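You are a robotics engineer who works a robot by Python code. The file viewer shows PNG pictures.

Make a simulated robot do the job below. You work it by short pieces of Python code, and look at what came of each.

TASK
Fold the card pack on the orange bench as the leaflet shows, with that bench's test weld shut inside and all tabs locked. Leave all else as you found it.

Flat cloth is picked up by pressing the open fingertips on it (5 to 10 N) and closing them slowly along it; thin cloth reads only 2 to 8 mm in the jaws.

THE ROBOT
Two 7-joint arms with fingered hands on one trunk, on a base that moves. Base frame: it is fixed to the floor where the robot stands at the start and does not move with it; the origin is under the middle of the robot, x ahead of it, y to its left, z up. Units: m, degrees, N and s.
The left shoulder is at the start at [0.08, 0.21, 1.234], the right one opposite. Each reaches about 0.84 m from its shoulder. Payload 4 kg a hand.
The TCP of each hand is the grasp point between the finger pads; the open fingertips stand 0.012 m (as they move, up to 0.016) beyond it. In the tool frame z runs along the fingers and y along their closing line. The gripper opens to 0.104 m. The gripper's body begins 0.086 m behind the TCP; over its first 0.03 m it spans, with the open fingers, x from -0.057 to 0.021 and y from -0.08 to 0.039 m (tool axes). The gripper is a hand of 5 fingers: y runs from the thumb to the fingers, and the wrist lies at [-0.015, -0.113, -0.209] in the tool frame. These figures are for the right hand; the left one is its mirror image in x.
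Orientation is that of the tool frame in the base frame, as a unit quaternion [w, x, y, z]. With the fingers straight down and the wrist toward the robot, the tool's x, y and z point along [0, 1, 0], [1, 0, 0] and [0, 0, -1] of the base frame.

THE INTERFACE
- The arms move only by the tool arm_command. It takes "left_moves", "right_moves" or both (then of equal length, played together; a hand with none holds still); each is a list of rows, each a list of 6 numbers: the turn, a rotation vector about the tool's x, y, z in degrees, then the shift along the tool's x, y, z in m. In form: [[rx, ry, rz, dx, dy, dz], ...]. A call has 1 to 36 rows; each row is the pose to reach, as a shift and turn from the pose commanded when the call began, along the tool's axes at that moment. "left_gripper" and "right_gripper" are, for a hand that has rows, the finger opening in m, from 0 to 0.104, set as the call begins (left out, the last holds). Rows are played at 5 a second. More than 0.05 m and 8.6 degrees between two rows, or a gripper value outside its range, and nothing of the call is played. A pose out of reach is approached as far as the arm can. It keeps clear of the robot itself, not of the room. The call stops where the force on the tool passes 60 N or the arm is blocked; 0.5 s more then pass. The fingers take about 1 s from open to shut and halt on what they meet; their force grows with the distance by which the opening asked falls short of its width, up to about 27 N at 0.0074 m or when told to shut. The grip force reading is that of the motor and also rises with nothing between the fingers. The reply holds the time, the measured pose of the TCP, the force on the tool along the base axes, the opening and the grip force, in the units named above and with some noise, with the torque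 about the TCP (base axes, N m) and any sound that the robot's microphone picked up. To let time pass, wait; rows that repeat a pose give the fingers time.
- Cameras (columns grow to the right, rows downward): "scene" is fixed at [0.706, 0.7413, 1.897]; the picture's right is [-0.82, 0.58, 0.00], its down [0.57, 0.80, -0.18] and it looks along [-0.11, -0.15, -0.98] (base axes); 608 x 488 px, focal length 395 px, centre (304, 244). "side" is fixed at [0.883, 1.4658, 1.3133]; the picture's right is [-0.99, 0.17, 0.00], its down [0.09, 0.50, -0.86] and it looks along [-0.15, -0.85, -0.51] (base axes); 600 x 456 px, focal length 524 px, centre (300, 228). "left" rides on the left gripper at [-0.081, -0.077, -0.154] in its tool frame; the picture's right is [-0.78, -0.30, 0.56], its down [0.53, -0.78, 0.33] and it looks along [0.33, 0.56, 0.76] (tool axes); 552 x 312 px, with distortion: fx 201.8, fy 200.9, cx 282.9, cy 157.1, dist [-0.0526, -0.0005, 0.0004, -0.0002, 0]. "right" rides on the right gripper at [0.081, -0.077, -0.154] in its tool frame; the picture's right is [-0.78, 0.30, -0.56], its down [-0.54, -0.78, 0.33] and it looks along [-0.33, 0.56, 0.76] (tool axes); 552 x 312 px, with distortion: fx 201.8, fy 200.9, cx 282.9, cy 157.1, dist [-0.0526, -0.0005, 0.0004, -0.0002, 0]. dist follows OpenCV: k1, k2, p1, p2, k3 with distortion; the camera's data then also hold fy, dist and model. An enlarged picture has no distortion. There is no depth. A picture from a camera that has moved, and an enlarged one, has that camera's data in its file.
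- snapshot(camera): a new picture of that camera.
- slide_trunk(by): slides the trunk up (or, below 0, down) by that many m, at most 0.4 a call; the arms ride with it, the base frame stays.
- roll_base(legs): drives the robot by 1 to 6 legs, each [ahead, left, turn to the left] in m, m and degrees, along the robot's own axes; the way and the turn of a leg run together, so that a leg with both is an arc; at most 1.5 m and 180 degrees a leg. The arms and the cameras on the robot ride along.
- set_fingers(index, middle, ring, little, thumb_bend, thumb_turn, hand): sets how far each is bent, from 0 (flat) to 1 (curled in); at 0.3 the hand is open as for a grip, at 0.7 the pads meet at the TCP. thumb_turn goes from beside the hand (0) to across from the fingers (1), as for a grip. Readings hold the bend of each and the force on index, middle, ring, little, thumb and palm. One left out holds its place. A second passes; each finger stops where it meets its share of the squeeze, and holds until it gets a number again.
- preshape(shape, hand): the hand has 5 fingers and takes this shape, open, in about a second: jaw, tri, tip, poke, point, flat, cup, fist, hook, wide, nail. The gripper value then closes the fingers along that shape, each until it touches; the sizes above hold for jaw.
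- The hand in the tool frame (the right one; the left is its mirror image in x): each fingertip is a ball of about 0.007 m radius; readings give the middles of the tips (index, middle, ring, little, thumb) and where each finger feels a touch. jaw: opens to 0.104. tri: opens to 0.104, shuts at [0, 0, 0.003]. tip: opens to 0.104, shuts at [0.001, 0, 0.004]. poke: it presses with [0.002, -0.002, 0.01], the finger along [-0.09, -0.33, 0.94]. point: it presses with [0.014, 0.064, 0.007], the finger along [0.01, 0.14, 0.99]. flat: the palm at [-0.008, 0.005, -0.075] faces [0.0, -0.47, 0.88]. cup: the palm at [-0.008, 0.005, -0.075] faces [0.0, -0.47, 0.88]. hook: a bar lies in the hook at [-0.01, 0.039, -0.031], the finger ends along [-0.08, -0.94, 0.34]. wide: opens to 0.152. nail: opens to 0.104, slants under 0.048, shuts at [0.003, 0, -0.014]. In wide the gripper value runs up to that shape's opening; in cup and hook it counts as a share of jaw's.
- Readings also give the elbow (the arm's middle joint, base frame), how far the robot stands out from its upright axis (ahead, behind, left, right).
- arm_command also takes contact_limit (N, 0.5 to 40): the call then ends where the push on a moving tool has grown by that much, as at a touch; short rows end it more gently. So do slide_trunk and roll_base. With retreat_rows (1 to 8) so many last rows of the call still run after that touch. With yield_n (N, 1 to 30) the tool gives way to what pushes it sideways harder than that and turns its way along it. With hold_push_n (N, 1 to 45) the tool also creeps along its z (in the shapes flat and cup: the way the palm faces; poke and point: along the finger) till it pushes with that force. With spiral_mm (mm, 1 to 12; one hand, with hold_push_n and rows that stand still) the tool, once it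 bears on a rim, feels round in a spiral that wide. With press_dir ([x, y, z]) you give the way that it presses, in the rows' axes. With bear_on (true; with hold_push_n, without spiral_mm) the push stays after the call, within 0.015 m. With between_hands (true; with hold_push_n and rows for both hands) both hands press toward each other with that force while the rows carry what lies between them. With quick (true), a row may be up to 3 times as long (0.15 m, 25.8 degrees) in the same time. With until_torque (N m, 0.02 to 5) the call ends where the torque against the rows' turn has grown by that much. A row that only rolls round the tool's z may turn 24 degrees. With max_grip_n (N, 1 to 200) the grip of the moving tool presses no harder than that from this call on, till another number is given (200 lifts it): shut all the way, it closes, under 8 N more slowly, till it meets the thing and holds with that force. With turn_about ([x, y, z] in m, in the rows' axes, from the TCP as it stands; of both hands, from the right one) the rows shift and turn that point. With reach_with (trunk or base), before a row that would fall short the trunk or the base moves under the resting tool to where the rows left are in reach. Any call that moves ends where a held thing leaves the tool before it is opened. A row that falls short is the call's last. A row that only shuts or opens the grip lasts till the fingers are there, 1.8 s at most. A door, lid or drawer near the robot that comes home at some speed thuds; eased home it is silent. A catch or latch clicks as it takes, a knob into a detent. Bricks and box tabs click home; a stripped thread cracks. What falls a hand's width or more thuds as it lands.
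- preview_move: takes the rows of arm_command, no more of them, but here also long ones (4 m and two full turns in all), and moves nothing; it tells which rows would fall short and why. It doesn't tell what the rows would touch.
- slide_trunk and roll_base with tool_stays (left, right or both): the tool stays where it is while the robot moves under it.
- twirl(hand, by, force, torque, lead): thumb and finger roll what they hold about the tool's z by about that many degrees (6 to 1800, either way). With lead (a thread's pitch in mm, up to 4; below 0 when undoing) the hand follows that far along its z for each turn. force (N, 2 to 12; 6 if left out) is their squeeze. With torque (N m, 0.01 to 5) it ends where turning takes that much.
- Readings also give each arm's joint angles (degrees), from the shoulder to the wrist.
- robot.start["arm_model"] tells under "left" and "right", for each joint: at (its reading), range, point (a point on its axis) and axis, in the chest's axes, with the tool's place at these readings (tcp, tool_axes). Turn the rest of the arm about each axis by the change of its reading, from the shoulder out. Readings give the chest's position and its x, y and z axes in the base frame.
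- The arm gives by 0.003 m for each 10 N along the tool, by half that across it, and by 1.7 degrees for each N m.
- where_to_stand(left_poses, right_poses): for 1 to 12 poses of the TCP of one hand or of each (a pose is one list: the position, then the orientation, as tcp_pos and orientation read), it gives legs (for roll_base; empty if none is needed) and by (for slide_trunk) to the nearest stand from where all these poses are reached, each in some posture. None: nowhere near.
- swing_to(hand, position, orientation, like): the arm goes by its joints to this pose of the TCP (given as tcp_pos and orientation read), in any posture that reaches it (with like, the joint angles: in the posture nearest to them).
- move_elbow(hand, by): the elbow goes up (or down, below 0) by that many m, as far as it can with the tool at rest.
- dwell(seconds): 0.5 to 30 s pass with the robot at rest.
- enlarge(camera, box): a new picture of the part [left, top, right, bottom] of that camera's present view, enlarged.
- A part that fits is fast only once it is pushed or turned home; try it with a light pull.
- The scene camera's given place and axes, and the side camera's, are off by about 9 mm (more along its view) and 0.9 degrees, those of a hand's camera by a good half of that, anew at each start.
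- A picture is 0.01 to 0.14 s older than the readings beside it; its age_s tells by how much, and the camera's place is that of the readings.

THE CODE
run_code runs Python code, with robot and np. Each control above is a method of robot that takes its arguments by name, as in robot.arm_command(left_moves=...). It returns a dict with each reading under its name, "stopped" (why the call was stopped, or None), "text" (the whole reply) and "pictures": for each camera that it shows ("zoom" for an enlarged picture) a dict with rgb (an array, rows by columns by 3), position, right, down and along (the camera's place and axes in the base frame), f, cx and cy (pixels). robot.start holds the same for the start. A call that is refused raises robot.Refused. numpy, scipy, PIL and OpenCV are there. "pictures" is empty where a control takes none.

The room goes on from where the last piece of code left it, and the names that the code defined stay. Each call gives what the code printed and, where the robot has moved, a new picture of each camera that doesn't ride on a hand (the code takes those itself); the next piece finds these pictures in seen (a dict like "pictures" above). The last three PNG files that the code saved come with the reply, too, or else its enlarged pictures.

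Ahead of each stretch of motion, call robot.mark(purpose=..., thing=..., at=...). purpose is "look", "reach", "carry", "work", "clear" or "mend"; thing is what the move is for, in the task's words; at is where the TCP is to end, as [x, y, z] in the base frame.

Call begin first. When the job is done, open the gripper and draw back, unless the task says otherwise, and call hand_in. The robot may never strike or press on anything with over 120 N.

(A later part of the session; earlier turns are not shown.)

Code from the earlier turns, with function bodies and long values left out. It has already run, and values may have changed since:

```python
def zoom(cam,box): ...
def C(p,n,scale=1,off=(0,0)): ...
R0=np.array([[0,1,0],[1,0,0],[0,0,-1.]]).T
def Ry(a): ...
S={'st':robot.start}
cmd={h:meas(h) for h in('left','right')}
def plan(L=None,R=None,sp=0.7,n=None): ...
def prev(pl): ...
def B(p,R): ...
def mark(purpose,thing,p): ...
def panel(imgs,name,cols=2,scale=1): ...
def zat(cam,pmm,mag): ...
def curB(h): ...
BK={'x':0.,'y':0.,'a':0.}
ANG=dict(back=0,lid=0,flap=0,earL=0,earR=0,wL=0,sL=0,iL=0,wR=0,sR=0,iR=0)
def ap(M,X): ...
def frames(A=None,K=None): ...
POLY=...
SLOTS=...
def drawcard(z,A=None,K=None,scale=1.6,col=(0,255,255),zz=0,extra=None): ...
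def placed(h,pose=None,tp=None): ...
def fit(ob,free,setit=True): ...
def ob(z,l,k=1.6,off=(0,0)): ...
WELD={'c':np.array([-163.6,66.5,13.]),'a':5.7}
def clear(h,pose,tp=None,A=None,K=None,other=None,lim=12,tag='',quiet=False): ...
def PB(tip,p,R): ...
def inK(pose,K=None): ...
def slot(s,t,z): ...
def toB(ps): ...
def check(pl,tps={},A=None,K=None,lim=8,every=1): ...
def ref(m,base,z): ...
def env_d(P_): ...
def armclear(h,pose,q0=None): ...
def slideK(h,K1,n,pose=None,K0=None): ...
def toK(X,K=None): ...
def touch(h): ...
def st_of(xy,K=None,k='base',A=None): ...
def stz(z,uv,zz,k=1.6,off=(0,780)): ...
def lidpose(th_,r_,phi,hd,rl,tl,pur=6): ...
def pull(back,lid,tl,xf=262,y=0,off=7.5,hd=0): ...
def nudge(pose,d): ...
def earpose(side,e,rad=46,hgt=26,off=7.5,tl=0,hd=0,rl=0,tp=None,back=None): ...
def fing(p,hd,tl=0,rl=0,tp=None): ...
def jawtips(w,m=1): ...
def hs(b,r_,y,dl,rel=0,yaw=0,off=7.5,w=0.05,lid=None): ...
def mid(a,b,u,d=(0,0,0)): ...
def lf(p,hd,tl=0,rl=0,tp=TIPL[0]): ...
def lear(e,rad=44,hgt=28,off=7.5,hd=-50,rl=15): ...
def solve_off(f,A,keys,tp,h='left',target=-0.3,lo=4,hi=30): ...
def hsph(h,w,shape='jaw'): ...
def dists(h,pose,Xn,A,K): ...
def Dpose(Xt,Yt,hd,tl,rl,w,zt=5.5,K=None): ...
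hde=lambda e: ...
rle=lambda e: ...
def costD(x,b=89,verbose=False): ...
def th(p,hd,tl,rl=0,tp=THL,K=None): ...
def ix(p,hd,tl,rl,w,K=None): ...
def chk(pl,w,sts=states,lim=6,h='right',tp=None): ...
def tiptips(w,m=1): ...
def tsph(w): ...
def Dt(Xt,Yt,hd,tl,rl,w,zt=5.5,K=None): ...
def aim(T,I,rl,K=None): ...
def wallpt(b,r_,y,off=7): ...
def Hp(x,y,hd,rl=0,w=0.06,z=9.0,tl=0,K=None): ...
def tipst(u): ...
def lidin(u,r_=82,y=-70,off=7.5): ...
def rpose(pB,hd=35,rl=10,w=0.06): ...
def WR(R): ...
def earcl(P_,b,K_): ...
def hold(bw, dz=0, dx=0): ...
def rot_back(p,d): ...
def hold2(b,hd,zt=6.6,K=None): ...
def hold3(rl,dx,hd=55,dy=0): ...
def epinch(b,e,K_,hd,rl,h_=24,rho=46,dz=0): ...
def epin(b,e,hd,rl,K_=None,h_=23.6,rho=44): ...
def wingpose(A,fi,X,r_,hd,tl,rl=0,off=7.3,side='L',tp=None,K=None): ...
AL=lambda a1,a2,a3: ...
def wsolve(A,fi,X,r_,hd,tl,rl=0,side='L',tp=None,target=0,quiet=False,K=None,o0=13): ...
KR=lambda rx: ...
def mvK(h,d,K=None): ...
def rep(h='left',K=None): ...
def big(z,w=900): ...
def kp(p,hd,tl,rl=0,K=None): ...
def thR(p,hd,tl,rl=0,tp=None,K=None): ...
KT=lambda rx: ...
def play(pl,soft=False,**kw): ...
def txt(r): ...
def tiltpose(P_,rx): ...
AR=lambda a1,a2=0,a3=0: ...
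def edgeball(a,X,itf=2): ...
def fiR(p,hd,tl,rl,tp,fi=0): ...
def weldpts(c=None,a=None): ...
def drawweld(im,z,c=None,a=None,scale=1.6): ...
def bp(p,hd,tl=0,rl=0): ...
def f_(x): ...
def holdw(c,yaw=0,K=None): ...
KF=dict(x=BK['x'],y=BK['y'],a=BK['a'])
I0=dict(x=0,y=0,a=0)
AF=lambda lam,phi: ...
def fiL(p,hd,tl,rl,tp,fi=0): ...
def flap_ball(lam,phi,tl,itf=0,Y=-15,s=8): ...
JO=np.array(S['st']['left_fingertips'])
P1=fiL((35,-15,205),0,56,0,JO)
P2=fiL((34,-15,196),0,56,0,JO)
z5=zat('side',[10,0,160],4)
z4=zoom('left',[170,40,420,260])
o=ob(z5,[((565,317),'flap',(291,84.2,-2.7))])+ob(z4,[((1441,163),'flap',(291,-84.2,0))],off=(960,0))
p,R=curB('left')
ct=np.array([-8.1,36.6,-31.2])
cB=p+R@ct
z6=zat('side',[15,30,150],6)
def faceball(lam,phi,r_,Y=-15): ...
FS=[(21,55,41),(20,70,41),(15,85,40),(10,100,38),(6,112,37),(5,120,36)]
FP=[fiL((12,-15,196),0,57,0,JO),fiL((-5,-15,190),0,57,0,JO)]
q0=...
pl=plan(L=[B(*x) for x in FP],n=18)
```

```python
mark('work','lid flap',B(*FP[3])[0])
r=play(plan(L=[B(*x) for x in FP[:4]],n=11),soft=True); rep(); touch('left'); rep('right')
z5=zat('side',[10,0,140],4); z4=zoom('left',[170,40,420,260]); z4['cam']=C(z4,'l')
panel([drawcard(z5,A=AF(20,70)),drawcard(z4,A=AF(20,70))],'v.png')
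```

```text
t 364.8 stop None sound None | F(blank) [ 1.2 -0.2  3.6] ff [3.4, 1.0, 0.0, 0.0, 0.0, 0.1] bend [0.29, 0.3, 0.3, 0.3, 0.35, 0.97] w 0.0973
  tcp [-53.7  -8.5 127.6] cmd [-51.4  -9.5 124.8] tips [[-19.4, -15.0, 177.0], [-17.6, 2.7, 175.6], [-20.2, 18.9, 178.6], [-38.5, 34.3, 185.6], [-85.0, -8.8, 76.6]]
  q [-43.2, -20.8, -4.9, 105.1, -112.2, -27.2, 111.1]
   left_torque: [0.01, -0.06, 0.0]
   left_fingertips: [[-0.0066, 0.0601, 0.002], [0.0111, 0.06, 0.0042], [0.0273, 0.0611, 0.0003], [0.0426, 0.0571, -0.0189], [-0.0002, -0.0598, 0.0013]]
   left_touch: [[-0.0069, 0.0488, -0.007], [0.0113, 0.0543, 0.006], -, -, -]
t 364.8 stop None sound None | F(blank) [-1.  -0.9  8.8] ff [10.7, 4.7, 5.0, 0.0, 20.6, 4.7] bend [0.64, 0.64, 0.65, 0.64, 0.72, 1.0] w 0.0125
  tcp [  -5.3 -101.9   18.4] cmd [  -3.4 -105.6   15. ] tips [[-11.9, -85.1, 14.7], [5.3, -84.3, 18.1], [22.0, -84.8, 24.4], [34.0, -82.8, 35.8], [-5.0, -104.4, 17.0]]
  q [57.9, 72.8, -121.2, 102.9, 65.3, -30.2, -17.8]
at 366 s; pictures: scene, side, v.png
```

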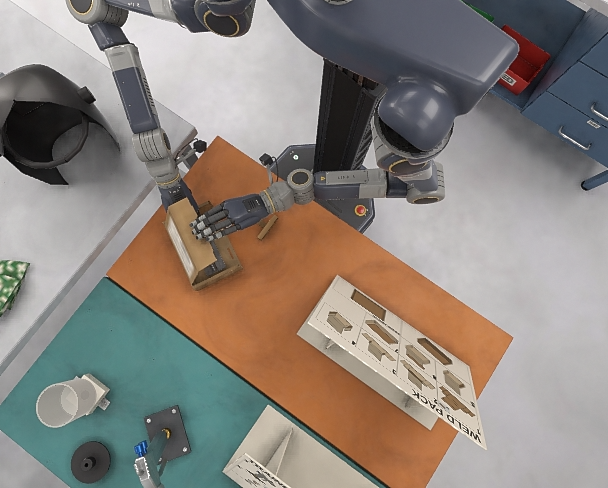

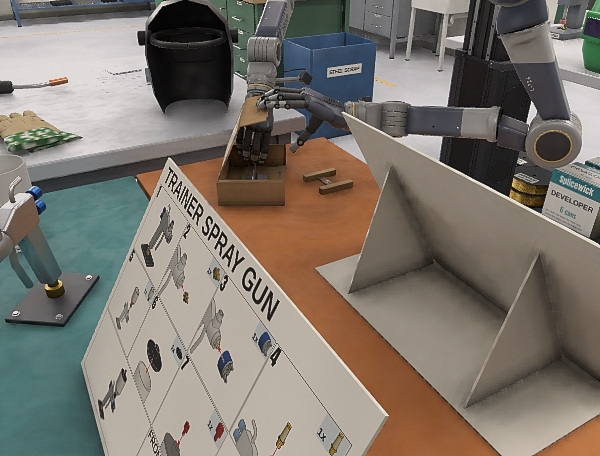

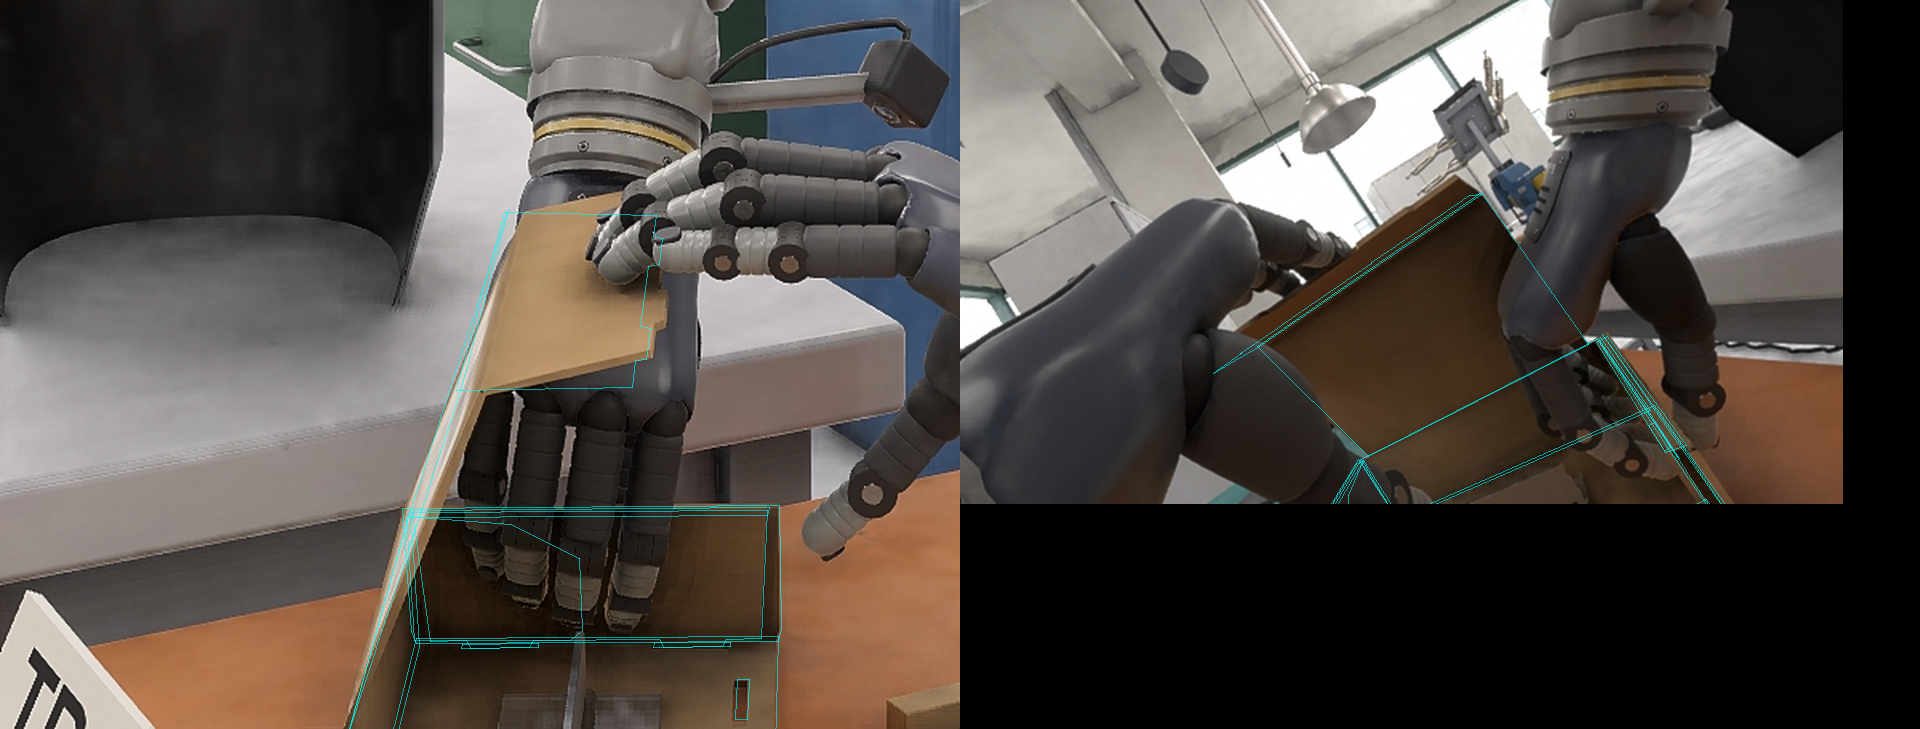

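```python
def faceball(lam,phi,r_,Y=-15,itf=0): return ap(frames(AF(lam,phi),I0)['flap'],(239.5+r_,Y,-2.7-7.0+itf))
FS=[(21,72,39),(16,86,38.5),(11,99,38),(7,111,37),(5,120,36.5)]
FP=[fiL(faceball(lam,phi,r_,itf=4.5),0,57,0,JO) for lam,phi,r_ in FS]
mark('work','lid flap',B(*FP[-1])[0])
r=play(plan(L=[B(*x) for x in FP],n=11),soft=True); rep(); touch('left'); rep('right')
z5=zat('side',[10,0,140],4); z4=zoom('left',[170,40,420,260]); z4['cam']=C(z4,'l')
panel([drawcard(z5,A=AF(5,120)),drawcard(z4,A=AF(5,120))],'v.png')
```

```text
t 369.1 stop None sound None | F(blank) [-2.1 -0.3  5.3] ff [0.2, 5.3, 0.1, 0.0, 0.1, 0.0] bend [0.31, 0.3, 0.3, 0.3, 0.35, 0.97] w 0.0942
  tcp [-13.2  -8.9 110.2] cmd [-11.7  -9.5 105.9] tips [[20.6, -15.2, 159.5], [22.6, 2.3, 158.5], [20.0, 18.5, 161.5], [1.6, 33.9, 168.3], [-44.2, -9.2, 59.0]]
  q [-44.4, -13.3, -1.0, 96.7, -115.8, -25.5, 116.1]
   left_torque: [0.0, -0.29, 0.0]
   left_fingertips: [[-0.0064, 0.0597, 0.002], [0.0111, 0.06, 0.0042], [0.0273, 0.0611, 0.0003], [0.0426, 0.0571, -0.0189], [-0.0002, -0.0598, 0.0013]]
   left_touch: [-, [0.0107, 0.0609, 0.0106], -, -, -]
t 369.1 stop None sound None | F(blank) [ 1.2 -0.9  8.3] ff [10.3, 4.5, 5.4, 0.0, 20.7, 0.0] bend [0.64, 0.64, 0.66, 0.64, 0.72, 1.0] w 0.0126
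  tcp [  -4.9 -101.8   18.5] cmd [  -3.4 -105.6   15. ] tips [[-11.5, -85.0, 14.8], [5.7, -84.3, 18.1], [22.2, -85.5, 23.7], [34.6, -82.8, 35.6], [-5.2, -103.7, 16.7]]
  q [57.7, 73.0, -121.1, 102.6, 66.6, -30.0, -18.5]
at 370 s; pictures: scene, side, v.png
```

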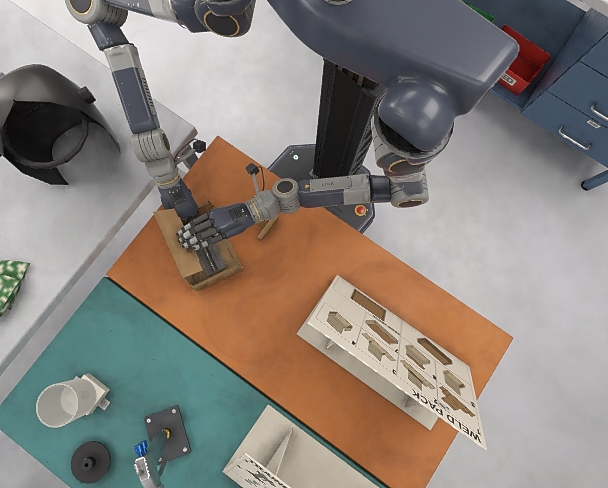

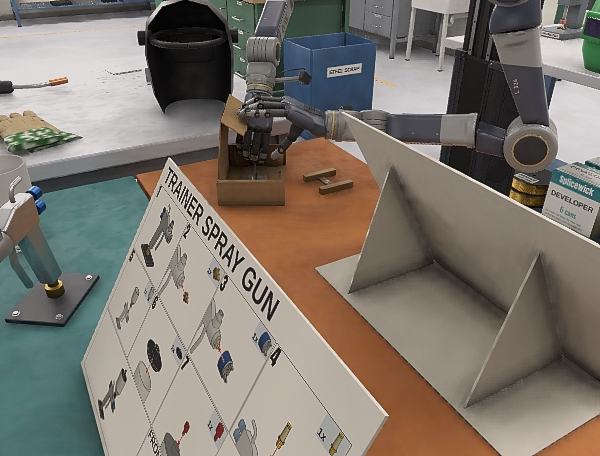

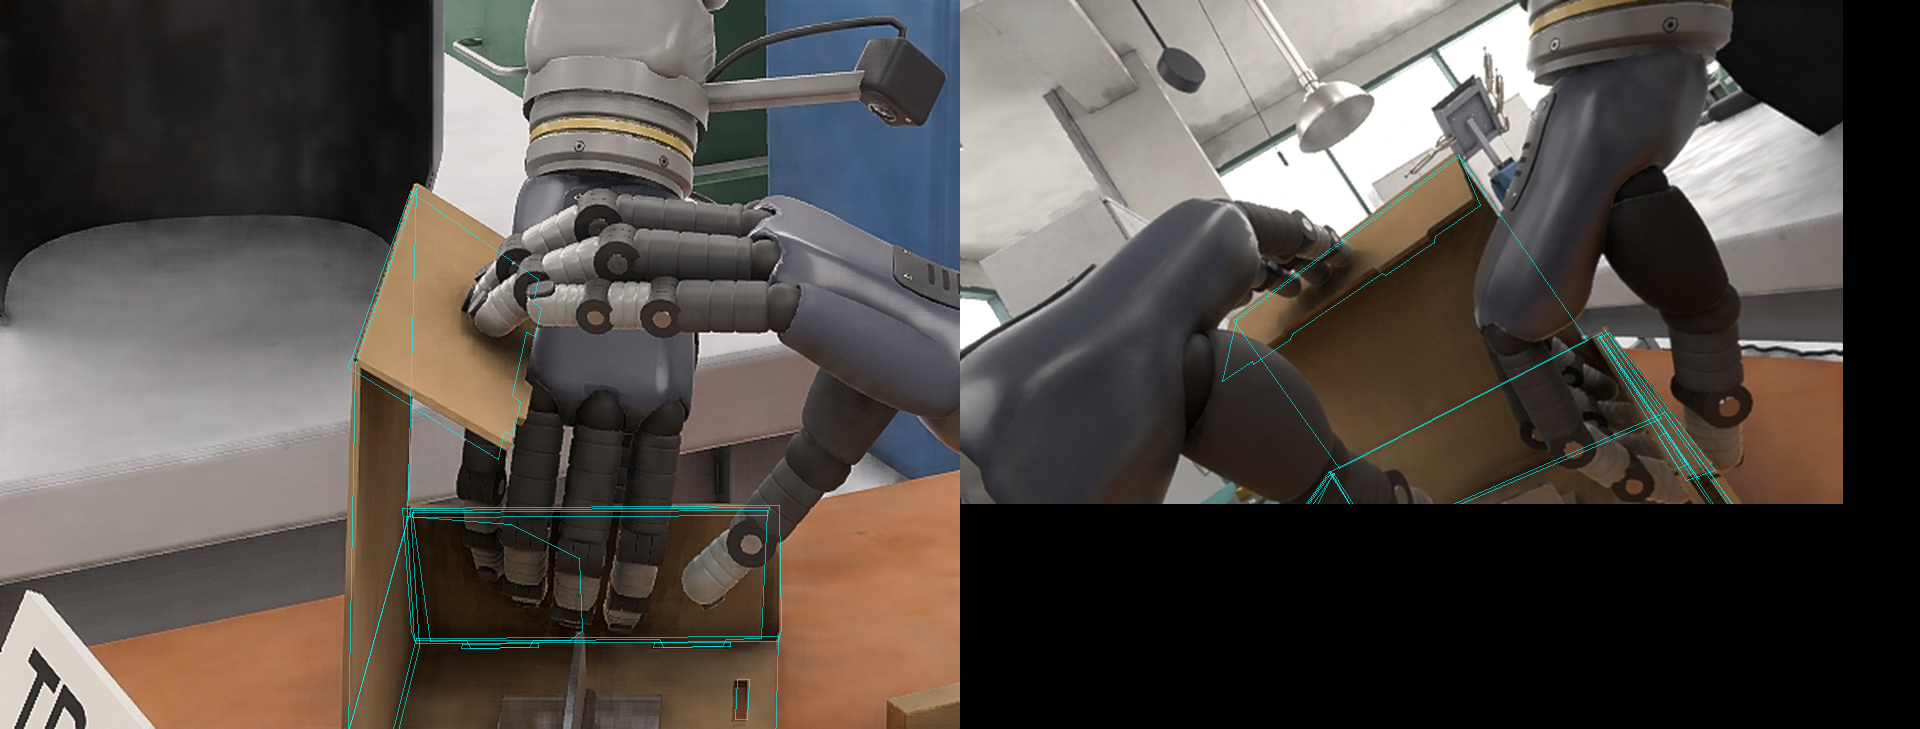

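```python
JR3=jawtips(0.03,1)
LP=[fiL((16,-15,168),0,56,0,JO),fiL((22,-15,186),0,54,0,JO),fiL((45,-14,191),0,52,0,JO),fiL((62,-13,189),0,50,0,JO)]
RPk=[kp((-7,-97.5,24),90,6,-8),kp((-12,-98.5,45),89,19,-9),kp((-18,-103,69),87,25,-10),kp((-24,-135,80),85,22,-11),kp((-28,-165,80),84,18,-12)]
n=14
plL=plan(L=[B(*x) for x in LP],n=9)['left']; plL=plL+[plL[-1]]*(n+1-9)
sv=cmd['right']; pr=plan(R=[B(*x) for x in RPk],n=n)['right']; pr=[pr[0]]+pr
pl={'left':plL,'right':pr}
check({'right':pr},{'right':JR3},A=lambda i:AF(5.5,115 if i<4 else 83),lim=14); check(pl,{'right':JR3,'left':JO},A=AF(6,83),lim=-100); prev(pl)
for P_ in RPk: print(armclear('right',P_))
```

```text
rows 15 [('r iR:f0tip', (1.4, 0)), ('r iR:f1tip', (1.9, 0)), ('r base:f0tip', (3.4, 0)), ('r iR:f2tip', (3.4, 0)), ('r earR:f1tip', (5.2, 0)), ('r base:f1tip', (5.7, 0)), ('r iR:f3tip', (6.3, 0)), ('r earR:f2tip', (6.7, 0)), ('r bench:f0tip', (6.9, 0)), ('r sR:f1tip', (7.6, 8)), ('r sR:f2tip', (7.6, 7)), ('r sR:f3tip', (7.8, 6)), ('r wR:f0tip', (8.2, 0)), ('r wR:f1tip', (8.7, 0)), ('r sR:f0tip', (8.9, 8)), ('r bench:f1tip', (9.2, 0)), ('r bench:thtip', (9.5, 0)), ('r earR:f3tip', (9.6, 0)), ('r iR:f0', (9.8, 0)), ('r wR:f2tip', (10.2, 0)), ('r iR:f3', (10.6, 0)), ('r base:f2tip', (11.3, 0)), ('r weld:f1', (11.4, 3)), ('r wR:thtip', (11.4, 8)), ('r earR:f0tip', (11.5, 0)), ('r sR:f3', (12.0, 0)), ('r wR:f3tip', (13.1, 0)), ('r iR:f1', (13.3, 0)), ('r sR:f0', (13.6, 7)), ('r iR:f2', (13.7, 0)), ('r earR:f3', (13.9, 0))]
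rows 15 []
every row is in reach
left fingertips at the last pose, as now bent (base frame): [[0.866, 0.412, 0.995], [0.87, 0.428, 0.994], [0.87, 0.445, 0.997], [0.856, 0.463, 1.007], [0.791, 0.429, 0.905]]
right fingertips at the last pose, as now bent (base frame): [[0.752, 0.294, 0.886], [0.768, 0.288, 0.889], [0.782, 0.281, 0.896], [0.793, 0.277, 0.909], [0.753, 0.275, 0.881]]
(array([  63.,   72., -124.,  102.,   75.,  -21.,  -28.]), np.float64(0.0), array([-279., -423.,  345.]), array([-123., -197.,  220.]), {'helmet': 37})
(array([  83.,   56., -119.,  104.,   93.,  -27.,  -63.]), np.float64(0.0), array([-380., -413.,  270.]), array([-150., -231.,  206.]), {})
(array([  93.,   52., -120.,  107.,   97.,  -30.,  -71.]), np.float64(0.0), array([-425., -400.,  252.]), array([-172., -242.,  210.]), {})
(array([  97.,   59., -122.,  113.,   95.,  -27.,  -67.]), np.float64(0.0), array([-444., -418.,  285.]), array([-196., -257.,  231.]), {})
(array([  78.,   89., -140.,  116.,   61.,    9.,  -13.]), np.float64(0.0), array([-345., -455.,  439.]), array([-211., -270.,  243.]), {})
at 373 s; pictures: scene, side
```

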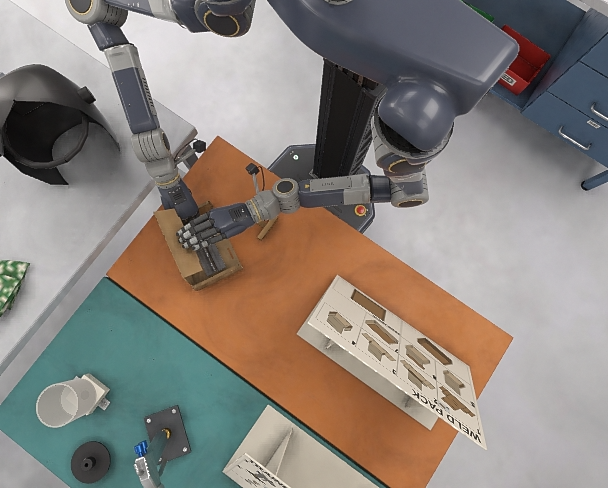

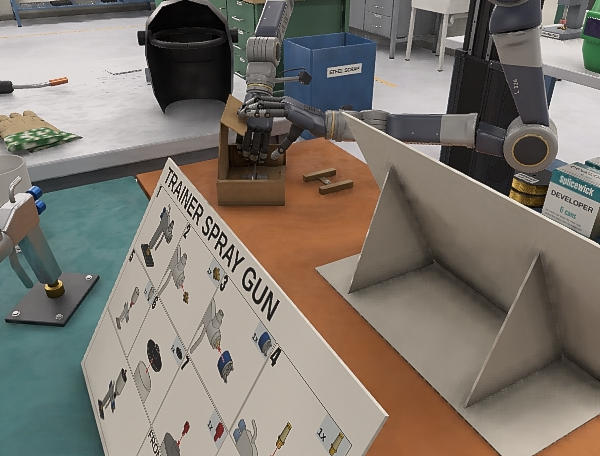

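```python
pr=plan(R=[B(*x) for x in [kp((-4,-99,19),90,0,-8)]+RPk],n=15)['right']
pl={'left':plL,'right':pr}
mark('clear','card pack, right wall',B(*RPk[-1])[0])
r=play(pl,right_gripper=0.032); rep(); rep('right')
z5=zat('side',[10,0,120],3.5); z4=zoom('left',[170,40,420,260]); z4['cam']=C(z4,'l'); z3=zoom('right',[176,20,426,220]); z3['cam']=C(z3,'r'); z1=zat('scene',[-10,10,60],4)
A_=AF(6,83)
panel([drawcard(z5,A=A_),drawcard(z1,A=A_),drawcard(z4,A=A_),drawcard(z3,A=A_)],'v.png')
```

```text
t 376.4 stop None sound None | F(blank) [ 0.2 -0.2 -0.2] ff [0.0, 0.0, 0.0, 0.0, 0.1, 0.0] bend [0.31, 0.3, 0.3, 0.3, 0.35, 0.97] w 0.0942
  tcp [ 22.4  -7.  146.1] cmd [ 22.5  -7.5 146.4] tips [[62.2, -13.4, 190.5], [62.8, 4.8, 189.4], [61.8, 20.3, 192.7], [44.6, 35.6, 201.9], [-15.2, -7.6, 100.5]]
  q [-36.2, -5.2, -4.9, 103.3, -59.9, -21.3, 58.9]
t 376.4 stop None sound None | F(blank) [-0.3 -0.5  0.7] ff [0.1, 0.0, 0.0, 0.1, 0.1, 0.0] bend [0.58, 0.58, 0.58, 0.58, 0.58, 1.0] w 0.0319
  tcp [ -30.2 -163.1   78.9] cmd [ -28. -165.   80.] tips [[-32.5, -139.0, 81.1], [-16.1, -141.8, 85.1], [-1.2, -145.5, 91.9], [10.8, -148.8, 106.3], [-32.0, -185.1, 68.3]]
  q [93.6, 73.3, -129.1, 116.5, 102.9, -15.0, -68.7]
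at 379 s; pictures: scene, side, v.png
```

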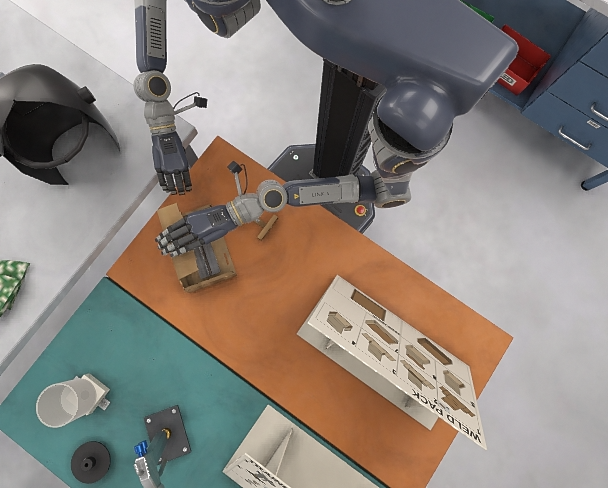

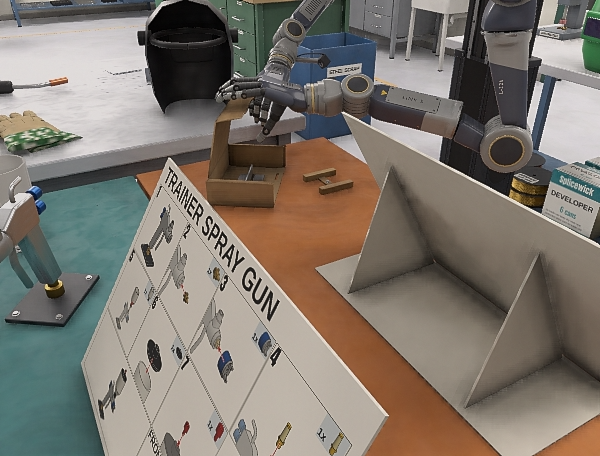

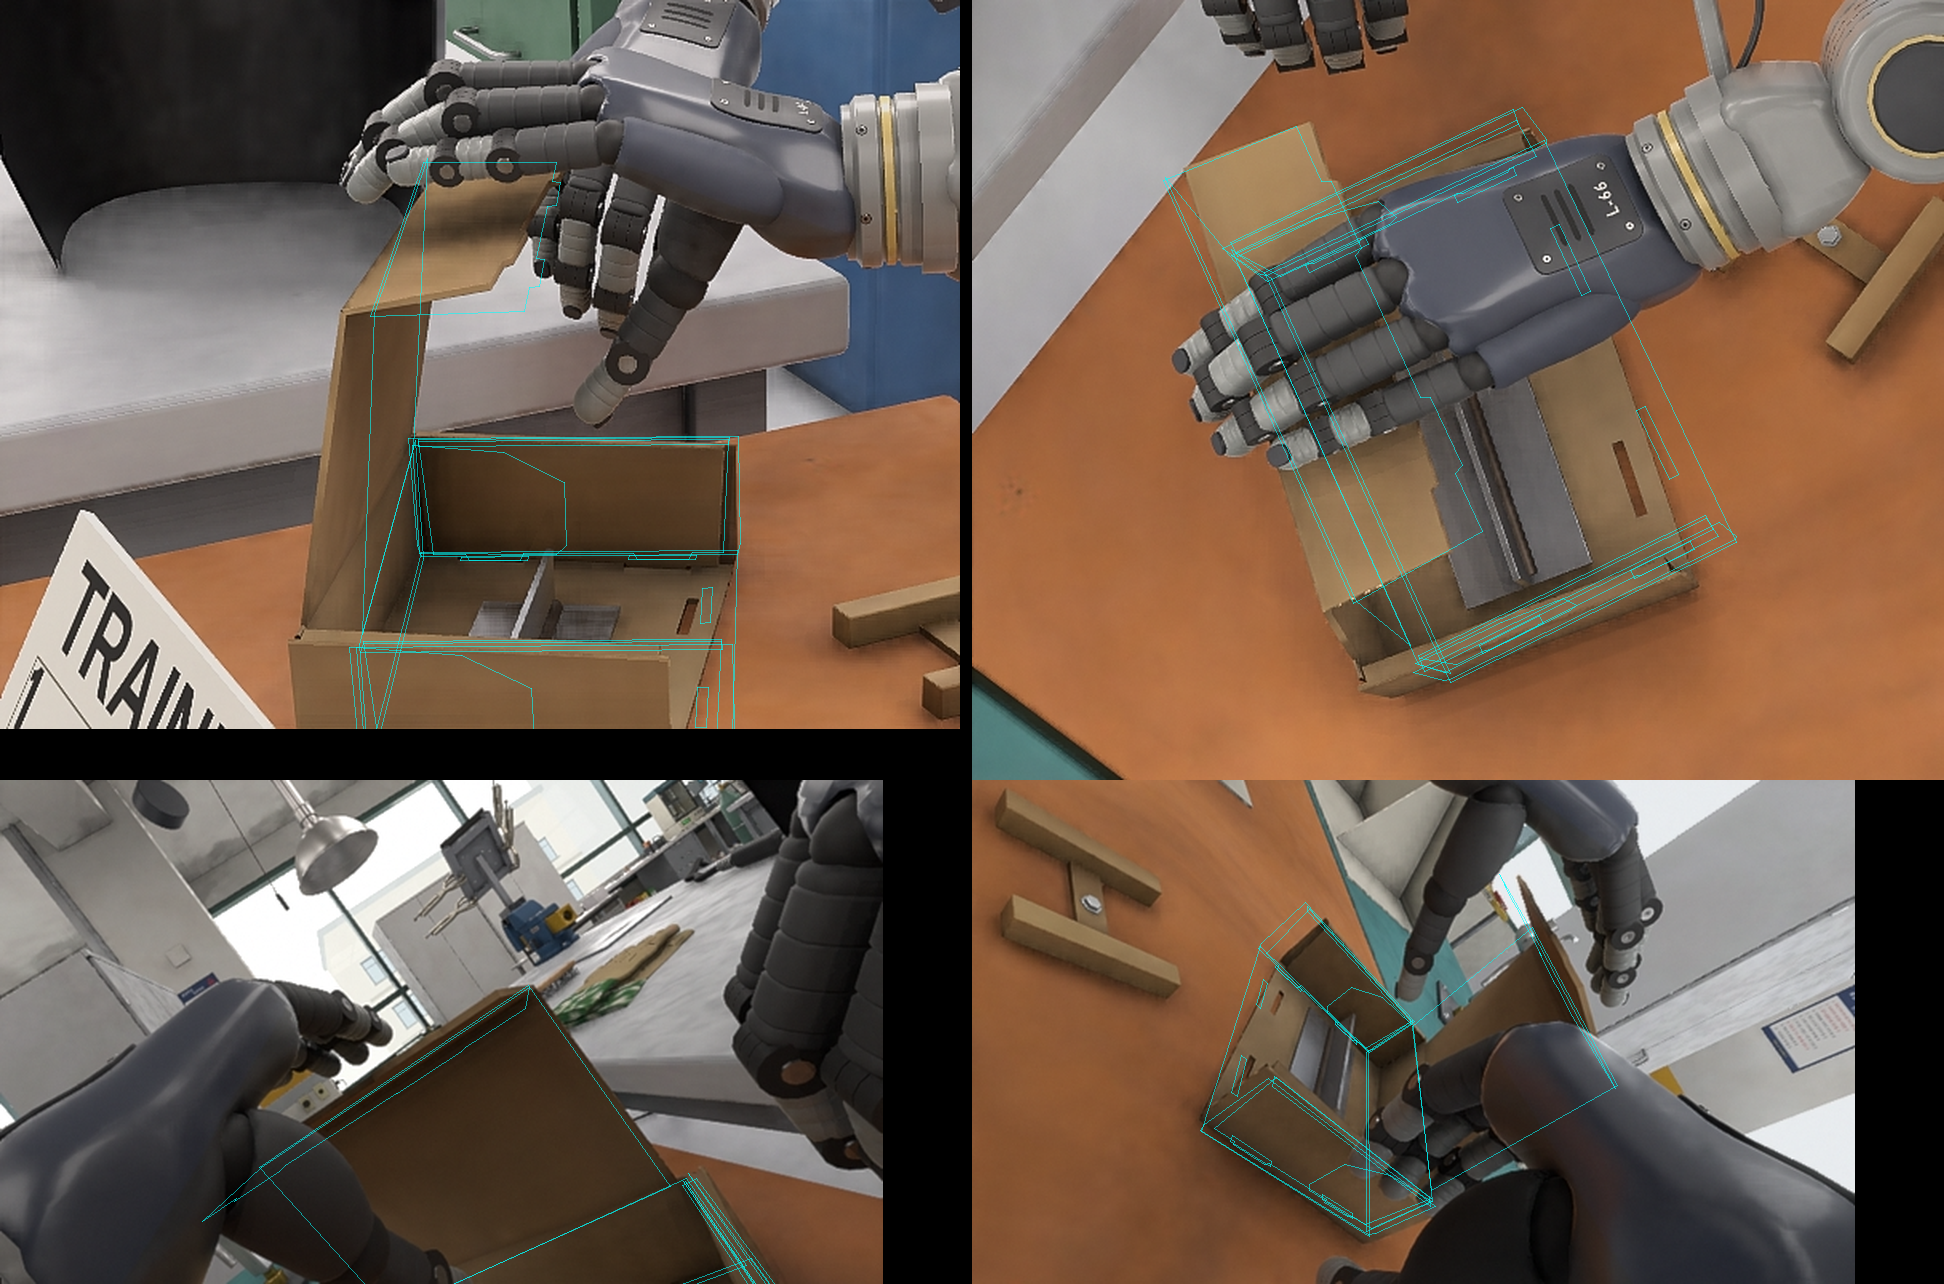

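```python
ANG.update(lid=10,flap=70,back=90.6); BK.update(a=BK['a']-6)
o=ob(z1,[((1629,478),'base',(-54.4,45)),((1698,586),'wL',(-66.5,99,-2.7)),((1378,697),'wL',(66.5,99,-2.7))],off=(972,0))+ob(z5,[((688,616),'base',(-54.4,-45)),((289,643),'wL',(67.7,152,-2.7)),((668,658),'wL',(-67.7,152,-2.7)),((738,563),'base',(-66.5,-99))])
fit(o,['x','y','a'])
o2=ob(z5,[((343,311),'flap',(239.5,87,-2.7)),((488,286),'flap',(291,84.2,-2.7))])+ob(z1,[((1183,170),'flap',(239.5,-87,-2.7)),((1309,123),'flap',(291,-84.2,-2.7)),((1323,611),'flap',(239.5,87,-2.7)),((1448,563),'flap',(291,84.2,-2.7))],off=(972,0))
fit(o2,['lid','flap'])
KF=dict(x=BK['x'],y=BK['y'],a=BK['a']); rep(); WELD.update(c=ap(frames(None,KF)['base'],(2,14,3)),a=KF['a'])
panel([drawcard(z5),drawweld(drawcard(z1),z1)],'v.png')
```

```text
{'x': np.float64(-3.1), 'y': np.float64(5.3), 'a': np.float64(-29.7)} res [-1.2 -1.1 -2.4  1.8  9.4 -1.9  1.2 -1.2 -2.3 -1.4 -3.6  0.7 -0.1 -1.8]
{'lid': np.float64(11.1), 'flap': np.float64(69.0)} res [-3.4 -1.4 -1.3  1.1  0.7 -6.4  2.4 -4.3 -3.6 -3.4 -1.  -9.3]
t 376.4 stop None sound None | F(blank) [ 0.2 -0.1 -0.2] ff [0.0, 0.0, 0.0, 0.0, 0.1, 0.0] bend [0.31, 0.3, 0.3, 0.3, 0.35, 0.97] w 0.0942
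  tcp [ 11.6  -6.6 146.1] cmd [ 11.8  -7.1 146.4] tips [[51.9, -8.0, 190.5], [50.3, 10.1, 189.4], [47.4, 25.4, 192.7], [28.3, 38.4, 201.9], [-25.5, -11.9, 100.5]]
  q [-36.2, -5.2, -4.9, 103.3, -59.9, -21.3, 58.9]
at 379 s; pictures: v.png
```

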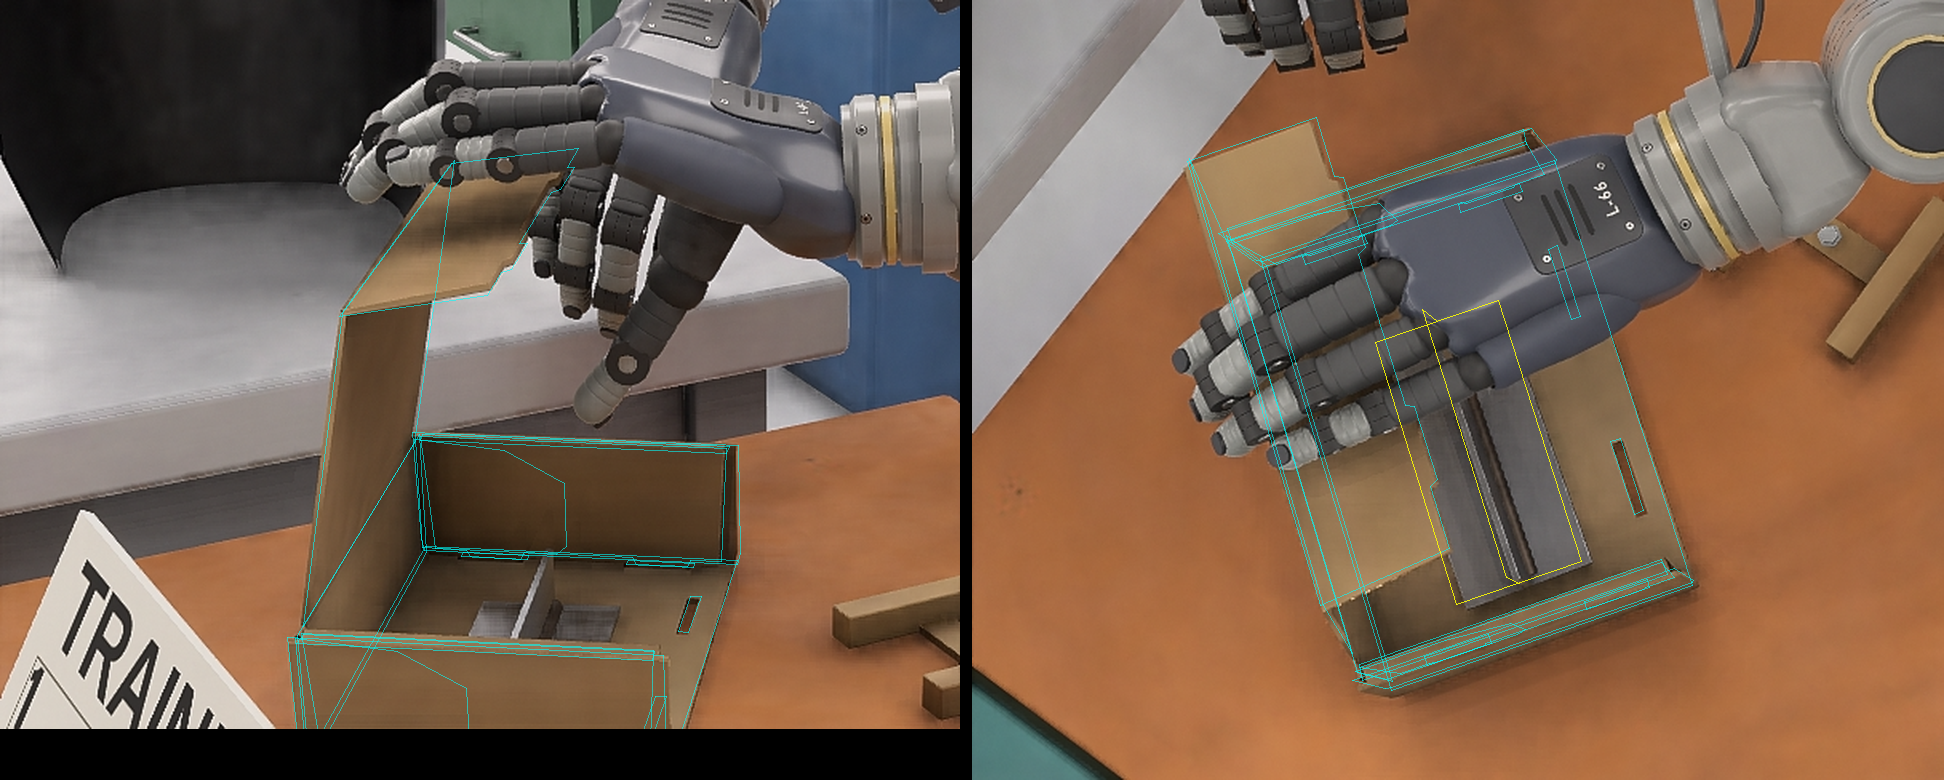

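```python
JOR=JO*[-1,1,1]; JOR[0]=[0.006,0.059,0.003]
print(S['st']['right_joint angles'])
for hd,tl,rl in ((70,15,-10),(75,15,-8),(75,12,-5),(80,15,-10)):
    P_=fiR((0,-96.5,60),hd,tl,rl,JOR); q=armclear('right',P_)
    c={k:v for k,v in clear('right',P_,JOR,A=AF(85,80),lim=9,quiet=True).items()}
    X_,n_=placed('right',P_,JOR); Q=toK(X_[:,:3],KF); print(hd,tl,rl,q[0],q[2],q[4],'maxY',(Q[:,1]+X_[:,3]).max().round(1),toK(P_[0]+(P_[1]@JOR.T).T*1000,KF).round(0).tolist(),c)
def lidpt(lam,r_,off,Y): return ap(frames(AF(lam,69),I0)['lid'],(119.5+r_,Y,-2.7-off))
def flappt(lam,phi,r_,off,Y): return ap(frames(AF(lam,phi),I0)['flap'],(239.5+r_,Y,-2.7-off))
for lam in (11,25,40,55,66,79,84,87,89.4): print(lam,'corner',lidpt(lam,120,0,0).round(1),'tab69',flappt(lam,69,54.7,-1.35,0).round(1),'tab90',flappt(lam,90,54.7,-1.35,0).round(1))
print(SLOTS)
```

```text
[93.6, 73.3, -129.1, 116.5, 102.9, -15.0, -68.7]
70 15 -10 [  68.   81. -145.  119.  147.   32.  -85.] [-294. -442.  400.] {} maxY -89.5 [[-0.0, -96.0, 60.0], [17.0, -103.0, 63.0], [29.0, -109.0, 69.0], [39.0, -121.0, 88.0], [-33.0, -206.0, 32.0]] {'lid:f0tip': 2.4, 'wR:f1tip': 4.4, 'wR:f0tip': 1.4, 'sR:f1tip': 3.6, 'sR:f0tip': -0.0, 'iR:f1tip': 7.7, 'iR:f0tip': 1.9}
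75 15 -8 [ 107.   47. -127.  116.   52.  -33.  -30.] [-477. -374.  234.] {} maxY -89.5 [[-0.0, -96.0, 60.0], [17.0, -102.0, 62.0], [31.0, -106.0, 68.0], [42.0, -117.0, 87.0], [-24.0, -208.0, 32.0]] {'lid:f1tip': 8.3, 'lid:f0tip': 2.4, 'wR:f1tip': 3.5, 'wR:f0tip': 1.4, 'sR:f1tip': 2.5, 'sR:f0tip': -0.0, 'iR:f1tip': 6.2, 'iR:f0tip': 1.9}
75 12 -5 [ 101.   49. -122.  116.   55.  -38.  -26.] [-458. -385.  240.] {} maxY -89.5 [[0.0, -96.0, 60.0], [18.0, -101.0, 61.0], [31.0, -106.0, 66.0], [44.0, -116.0, 85.0], [-24.0, -210.0, 38.0]] {'lid:f1tip': 7.8, 'lid:f0tip': 2.4, 'wR:f1tip': 2.6, 'wR:f0tip': 1.4, 'wR:f2tip': 8.3, 'sR:f1tip': 1.5, 'sR:f0tip': -0.0, 'sR:f2tip': 7.7, 'iR:f1tip': 5.3, 'iR:f0tip': 1.9}
80 15 -10 [ 103.   51. -125.  114.   59.  -31.  -37.] [-464. -390.  248.] {} maxY -89.5 [[-0.0, -97.0, 60.0], [18.0, -100.0, 63.0], [31.0, -104.0, 69.0], [42.0, -114.0, 88.0], [-14.0, -210.0, 32.0]] {'lid:f1tip': 7.3, 'lid:f0tip': 2.4, 'wR:f1tip': 4.1, 'wR:f0tip': 1.4, 'sR:f1tip': 2.8, 'sR:f0tip': -0.0, 'iR:f1tip': 5.9, 'iR:f0tip': 1.9}
11 corner [ 43.1   0.  169.5] tab69 [-12.1   0.  178.1] tab90 [-11.8   0.  158.2]
25 corner [ 15.3   0.  160.5] tab69 [-40.4   0.  155.5] tab90 [-35.2   0.  136.2]
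40 corner [-11.1   0.  143.6] tab69 [-63.7   0.  124.4] tab90 [-53.7   0.  107.2]
55 corner [-32.3   0.  120.6] tab69 [-78.1   0.   88.4] tab90 [-64.    0.   74.3]
66 corner [-43.6   0.  100.5] tab69 [-82.5   0.   60.2] tab90 [-65.9   0.   49.1]
79 corner [-51.8   0.   74.6] tab69 [-80.6   0.   26.6] tab90 [-62.    0.   19.5]
84 corner [-53.4   0.   64.3] tab69 [-77.8   0.   13.9] tab90 [-58.7   0.    8.5]
87 corner [-53.9   0.   58. ] tab69 [-75.7   0.    6.5] tab90 [-56.2   0.    2. ]
89.4 corner [-54.1   0.   53. ] tab69 [-73.7   0.    0.6] tab90 [-54.1   0.   -3.1]
[[(-49.1, -93.9), (-21.1, -93.9), (-21.1, -90.1), (-49.1, -90.1)], [(-49.1, 90.1), (-21.1, 90.1), (-21.1, 93.9), (-49.1, 93.9)], [(21.1, -93.9), (49.1, -93.9), (49.1, -90.1), (21.1, -90.1)], [(21.1, 90.1), (49.1, 90.1), (49.1, 93.9), (21.1, 93.9)], [(-56.5, -61.6), (-52.3, -61.6), (-52.3, -28.4), (-56.5, -28.4)], [(-56.5, 28.4), (-52.3, 28.4), (-52.3, 61.6), (-56.5, 61.6)]]
at 379 s; pictures: none, as the robot has not moved
```

```python
print(JO,JOR,I0,KF,BK,ANG)
rep('left');rep('right')
z=zat('side',[10,0,100],3.0); z2=zat('scene',[0,0,60],4)
panel([z,z2],'v.png')
```

```text
[[-0.0055  0.058   0.0029]
 [ 0.0123  0.0591  0.0034]
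 [ 0.0268  0.0593 -0.0002]
 [ 0.0433  0.0569 -0.0187]
 [ 0.0004 -0.0586  0.0012]] [[ 0.006   0.059   0.003 ]
 [-0.0123  0.0591  0.0034]
 [-0.0268  0.0593 -0.0002]
 [-0.0433  0.0569 -0.0187]
 [-0.0004 -0.0586  0.0012]] {'x': 0, 'y': 0, 'a': 0} {'x': np.float64(-3.14988720222673), 'y': np.float64(5.348932153601599), 'a': np.float64(-29.71521894387678)} {'x': np.float64(-3.14988720222673), 'y': np.float64(5.348932153601599), 'a': np.float64(-29.71521894387678), 'px': 0, 'ry': 0, 'py': 100.35, 'rx': 0} {'back': 90.6, 'lid': np.float64(11.141043507184026), 'flap': np.float64(69.03808915642448), 'earL': 90, 'earR': 90, 'wL': 90, 'sL': 90, 'iL': 90, 'wR': 90, 'sR': 90, 'iR': 90}
t 376.4 stop None sound None | F(blank) [ 0.2 -0.1 -0.2] ff [0.0, 0.0, 0.0, 0.0, 0.1, 0.0] bend [0.31, 0.3, 0.3, 0.3, 0.35, 0.97] w 0.0942
  tcp [ 11.6  -6.6 146.1] cmd [ 11.8  -7.1 146.4] tips [[51.9, -8.0, 190.5], [50.3, 10.1, 189.4], [47.4, 25.4, 192.7], [28.3, 38.4, 201.9], [-25.5, -11.9, 100.5]]
  q [-36.2, -5.2, -4.9, 103.3, -59.9, -21.3, 58.9]
t 376.4 stop None sound None | F(blank) [-0.3 -0.5  0.7] ff [0.1, 0.0, 0.0, 0.1, 0.1, 0.0] bend [0.58, 0.58, 0.58, 0.58, 0.58, 1.0] w 0.0319
  tcp [ -21.2 -168.1   78.9] cmd [ -18.8 -169.7   80. ] tips [[-26.5, -144.5, 81.1], [-9.9, -145.2, 85.1], [5.4, -147.0, 91.9], [17.8, -148.8, 106.3], [-20.2, -190.1, 68.3]]
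  q [93.6, 73.3, -129.1, 116.5, 102.9, -15.0, -68.7]
at 382 s; pictures: v.png
```

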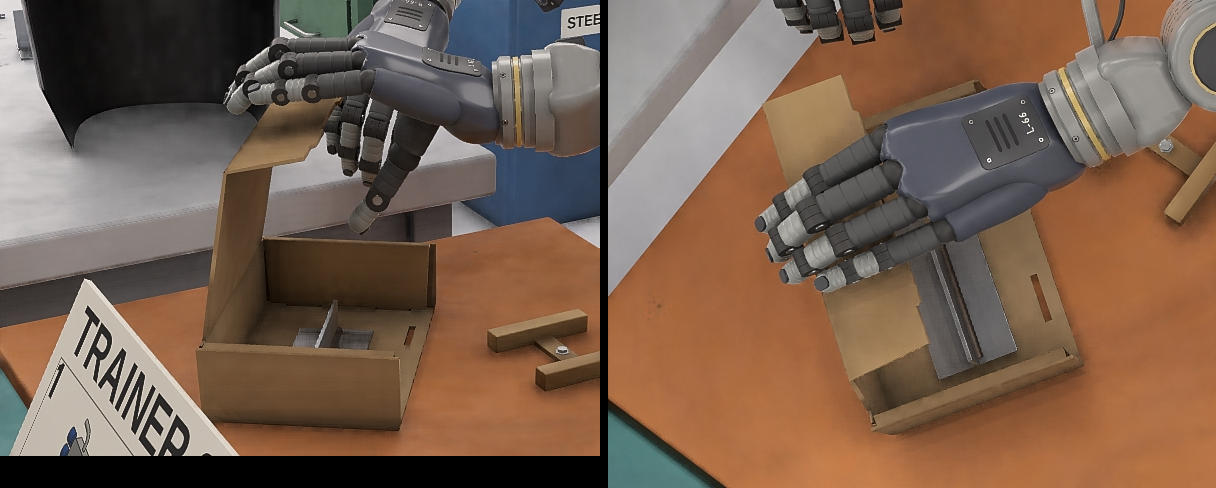

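```python
print({k:np.round(np.array(v),1).tolist() for k,v in POLY.items() if k in('lid','flap','base','back')})
print(SLOTS)
z=zat('side',[10,0,100],3.0); z2=zat('scene',[0,0,60],4)
panel([drawcard(z,A=AF(11.1,69)),drawcard(z2,A=AF(11.1,69))],'v.png')
```

```text
{'base': [[-66.5, -99.0], [66.5, -99.0], [66.5, 99.0], [-66.5, 99.0]], 'back': [[66.5, -95.5], [119.5, -95.5], [119.5, 95.5], [66.5, 95.5]], 'lid': [[119.5, -87.3], [239.5, -87.3], [239.5, 87.3], [119.5, 87.3]], 'flap': [[239.5, -87.0], [291.0, -84.2], [291.0, -60.5], [294.2, -59.0], [294.2, -31.0], [291.0, -29.5], [291.0, 29.5], [294.2, 31.0], [294.2, 59.0], [291.0, 60.5], [291.0, 84.2], [239.5, 87.0]]}
[[(-49.1, -93.9), (-21.1, -93.9), (-21.1, -90.1), (-49.1, -90.1)], [(-49.1, 90.1), (-21.1, 90.1), (-21.1, 93.9), (-49.1, 93.9)], [(21.1, -93.9), (49.1, -93.9), (49.1, -90.1), (21.1, -90.1)], [(21.1, 90.1), (49.1, 90.1), (49.1, 93.9), (21.1, 93.9)], [(-56.5, -61.6), (-52.3, -61.6), (-52.3, -28.4), (-56.5, -28.4)], [(-56.5, 28.4), (-52.3, 28.4), (-52.3, 61.6), (-56.5, 61.6)]]
at 385 s; pictures: v.png
```

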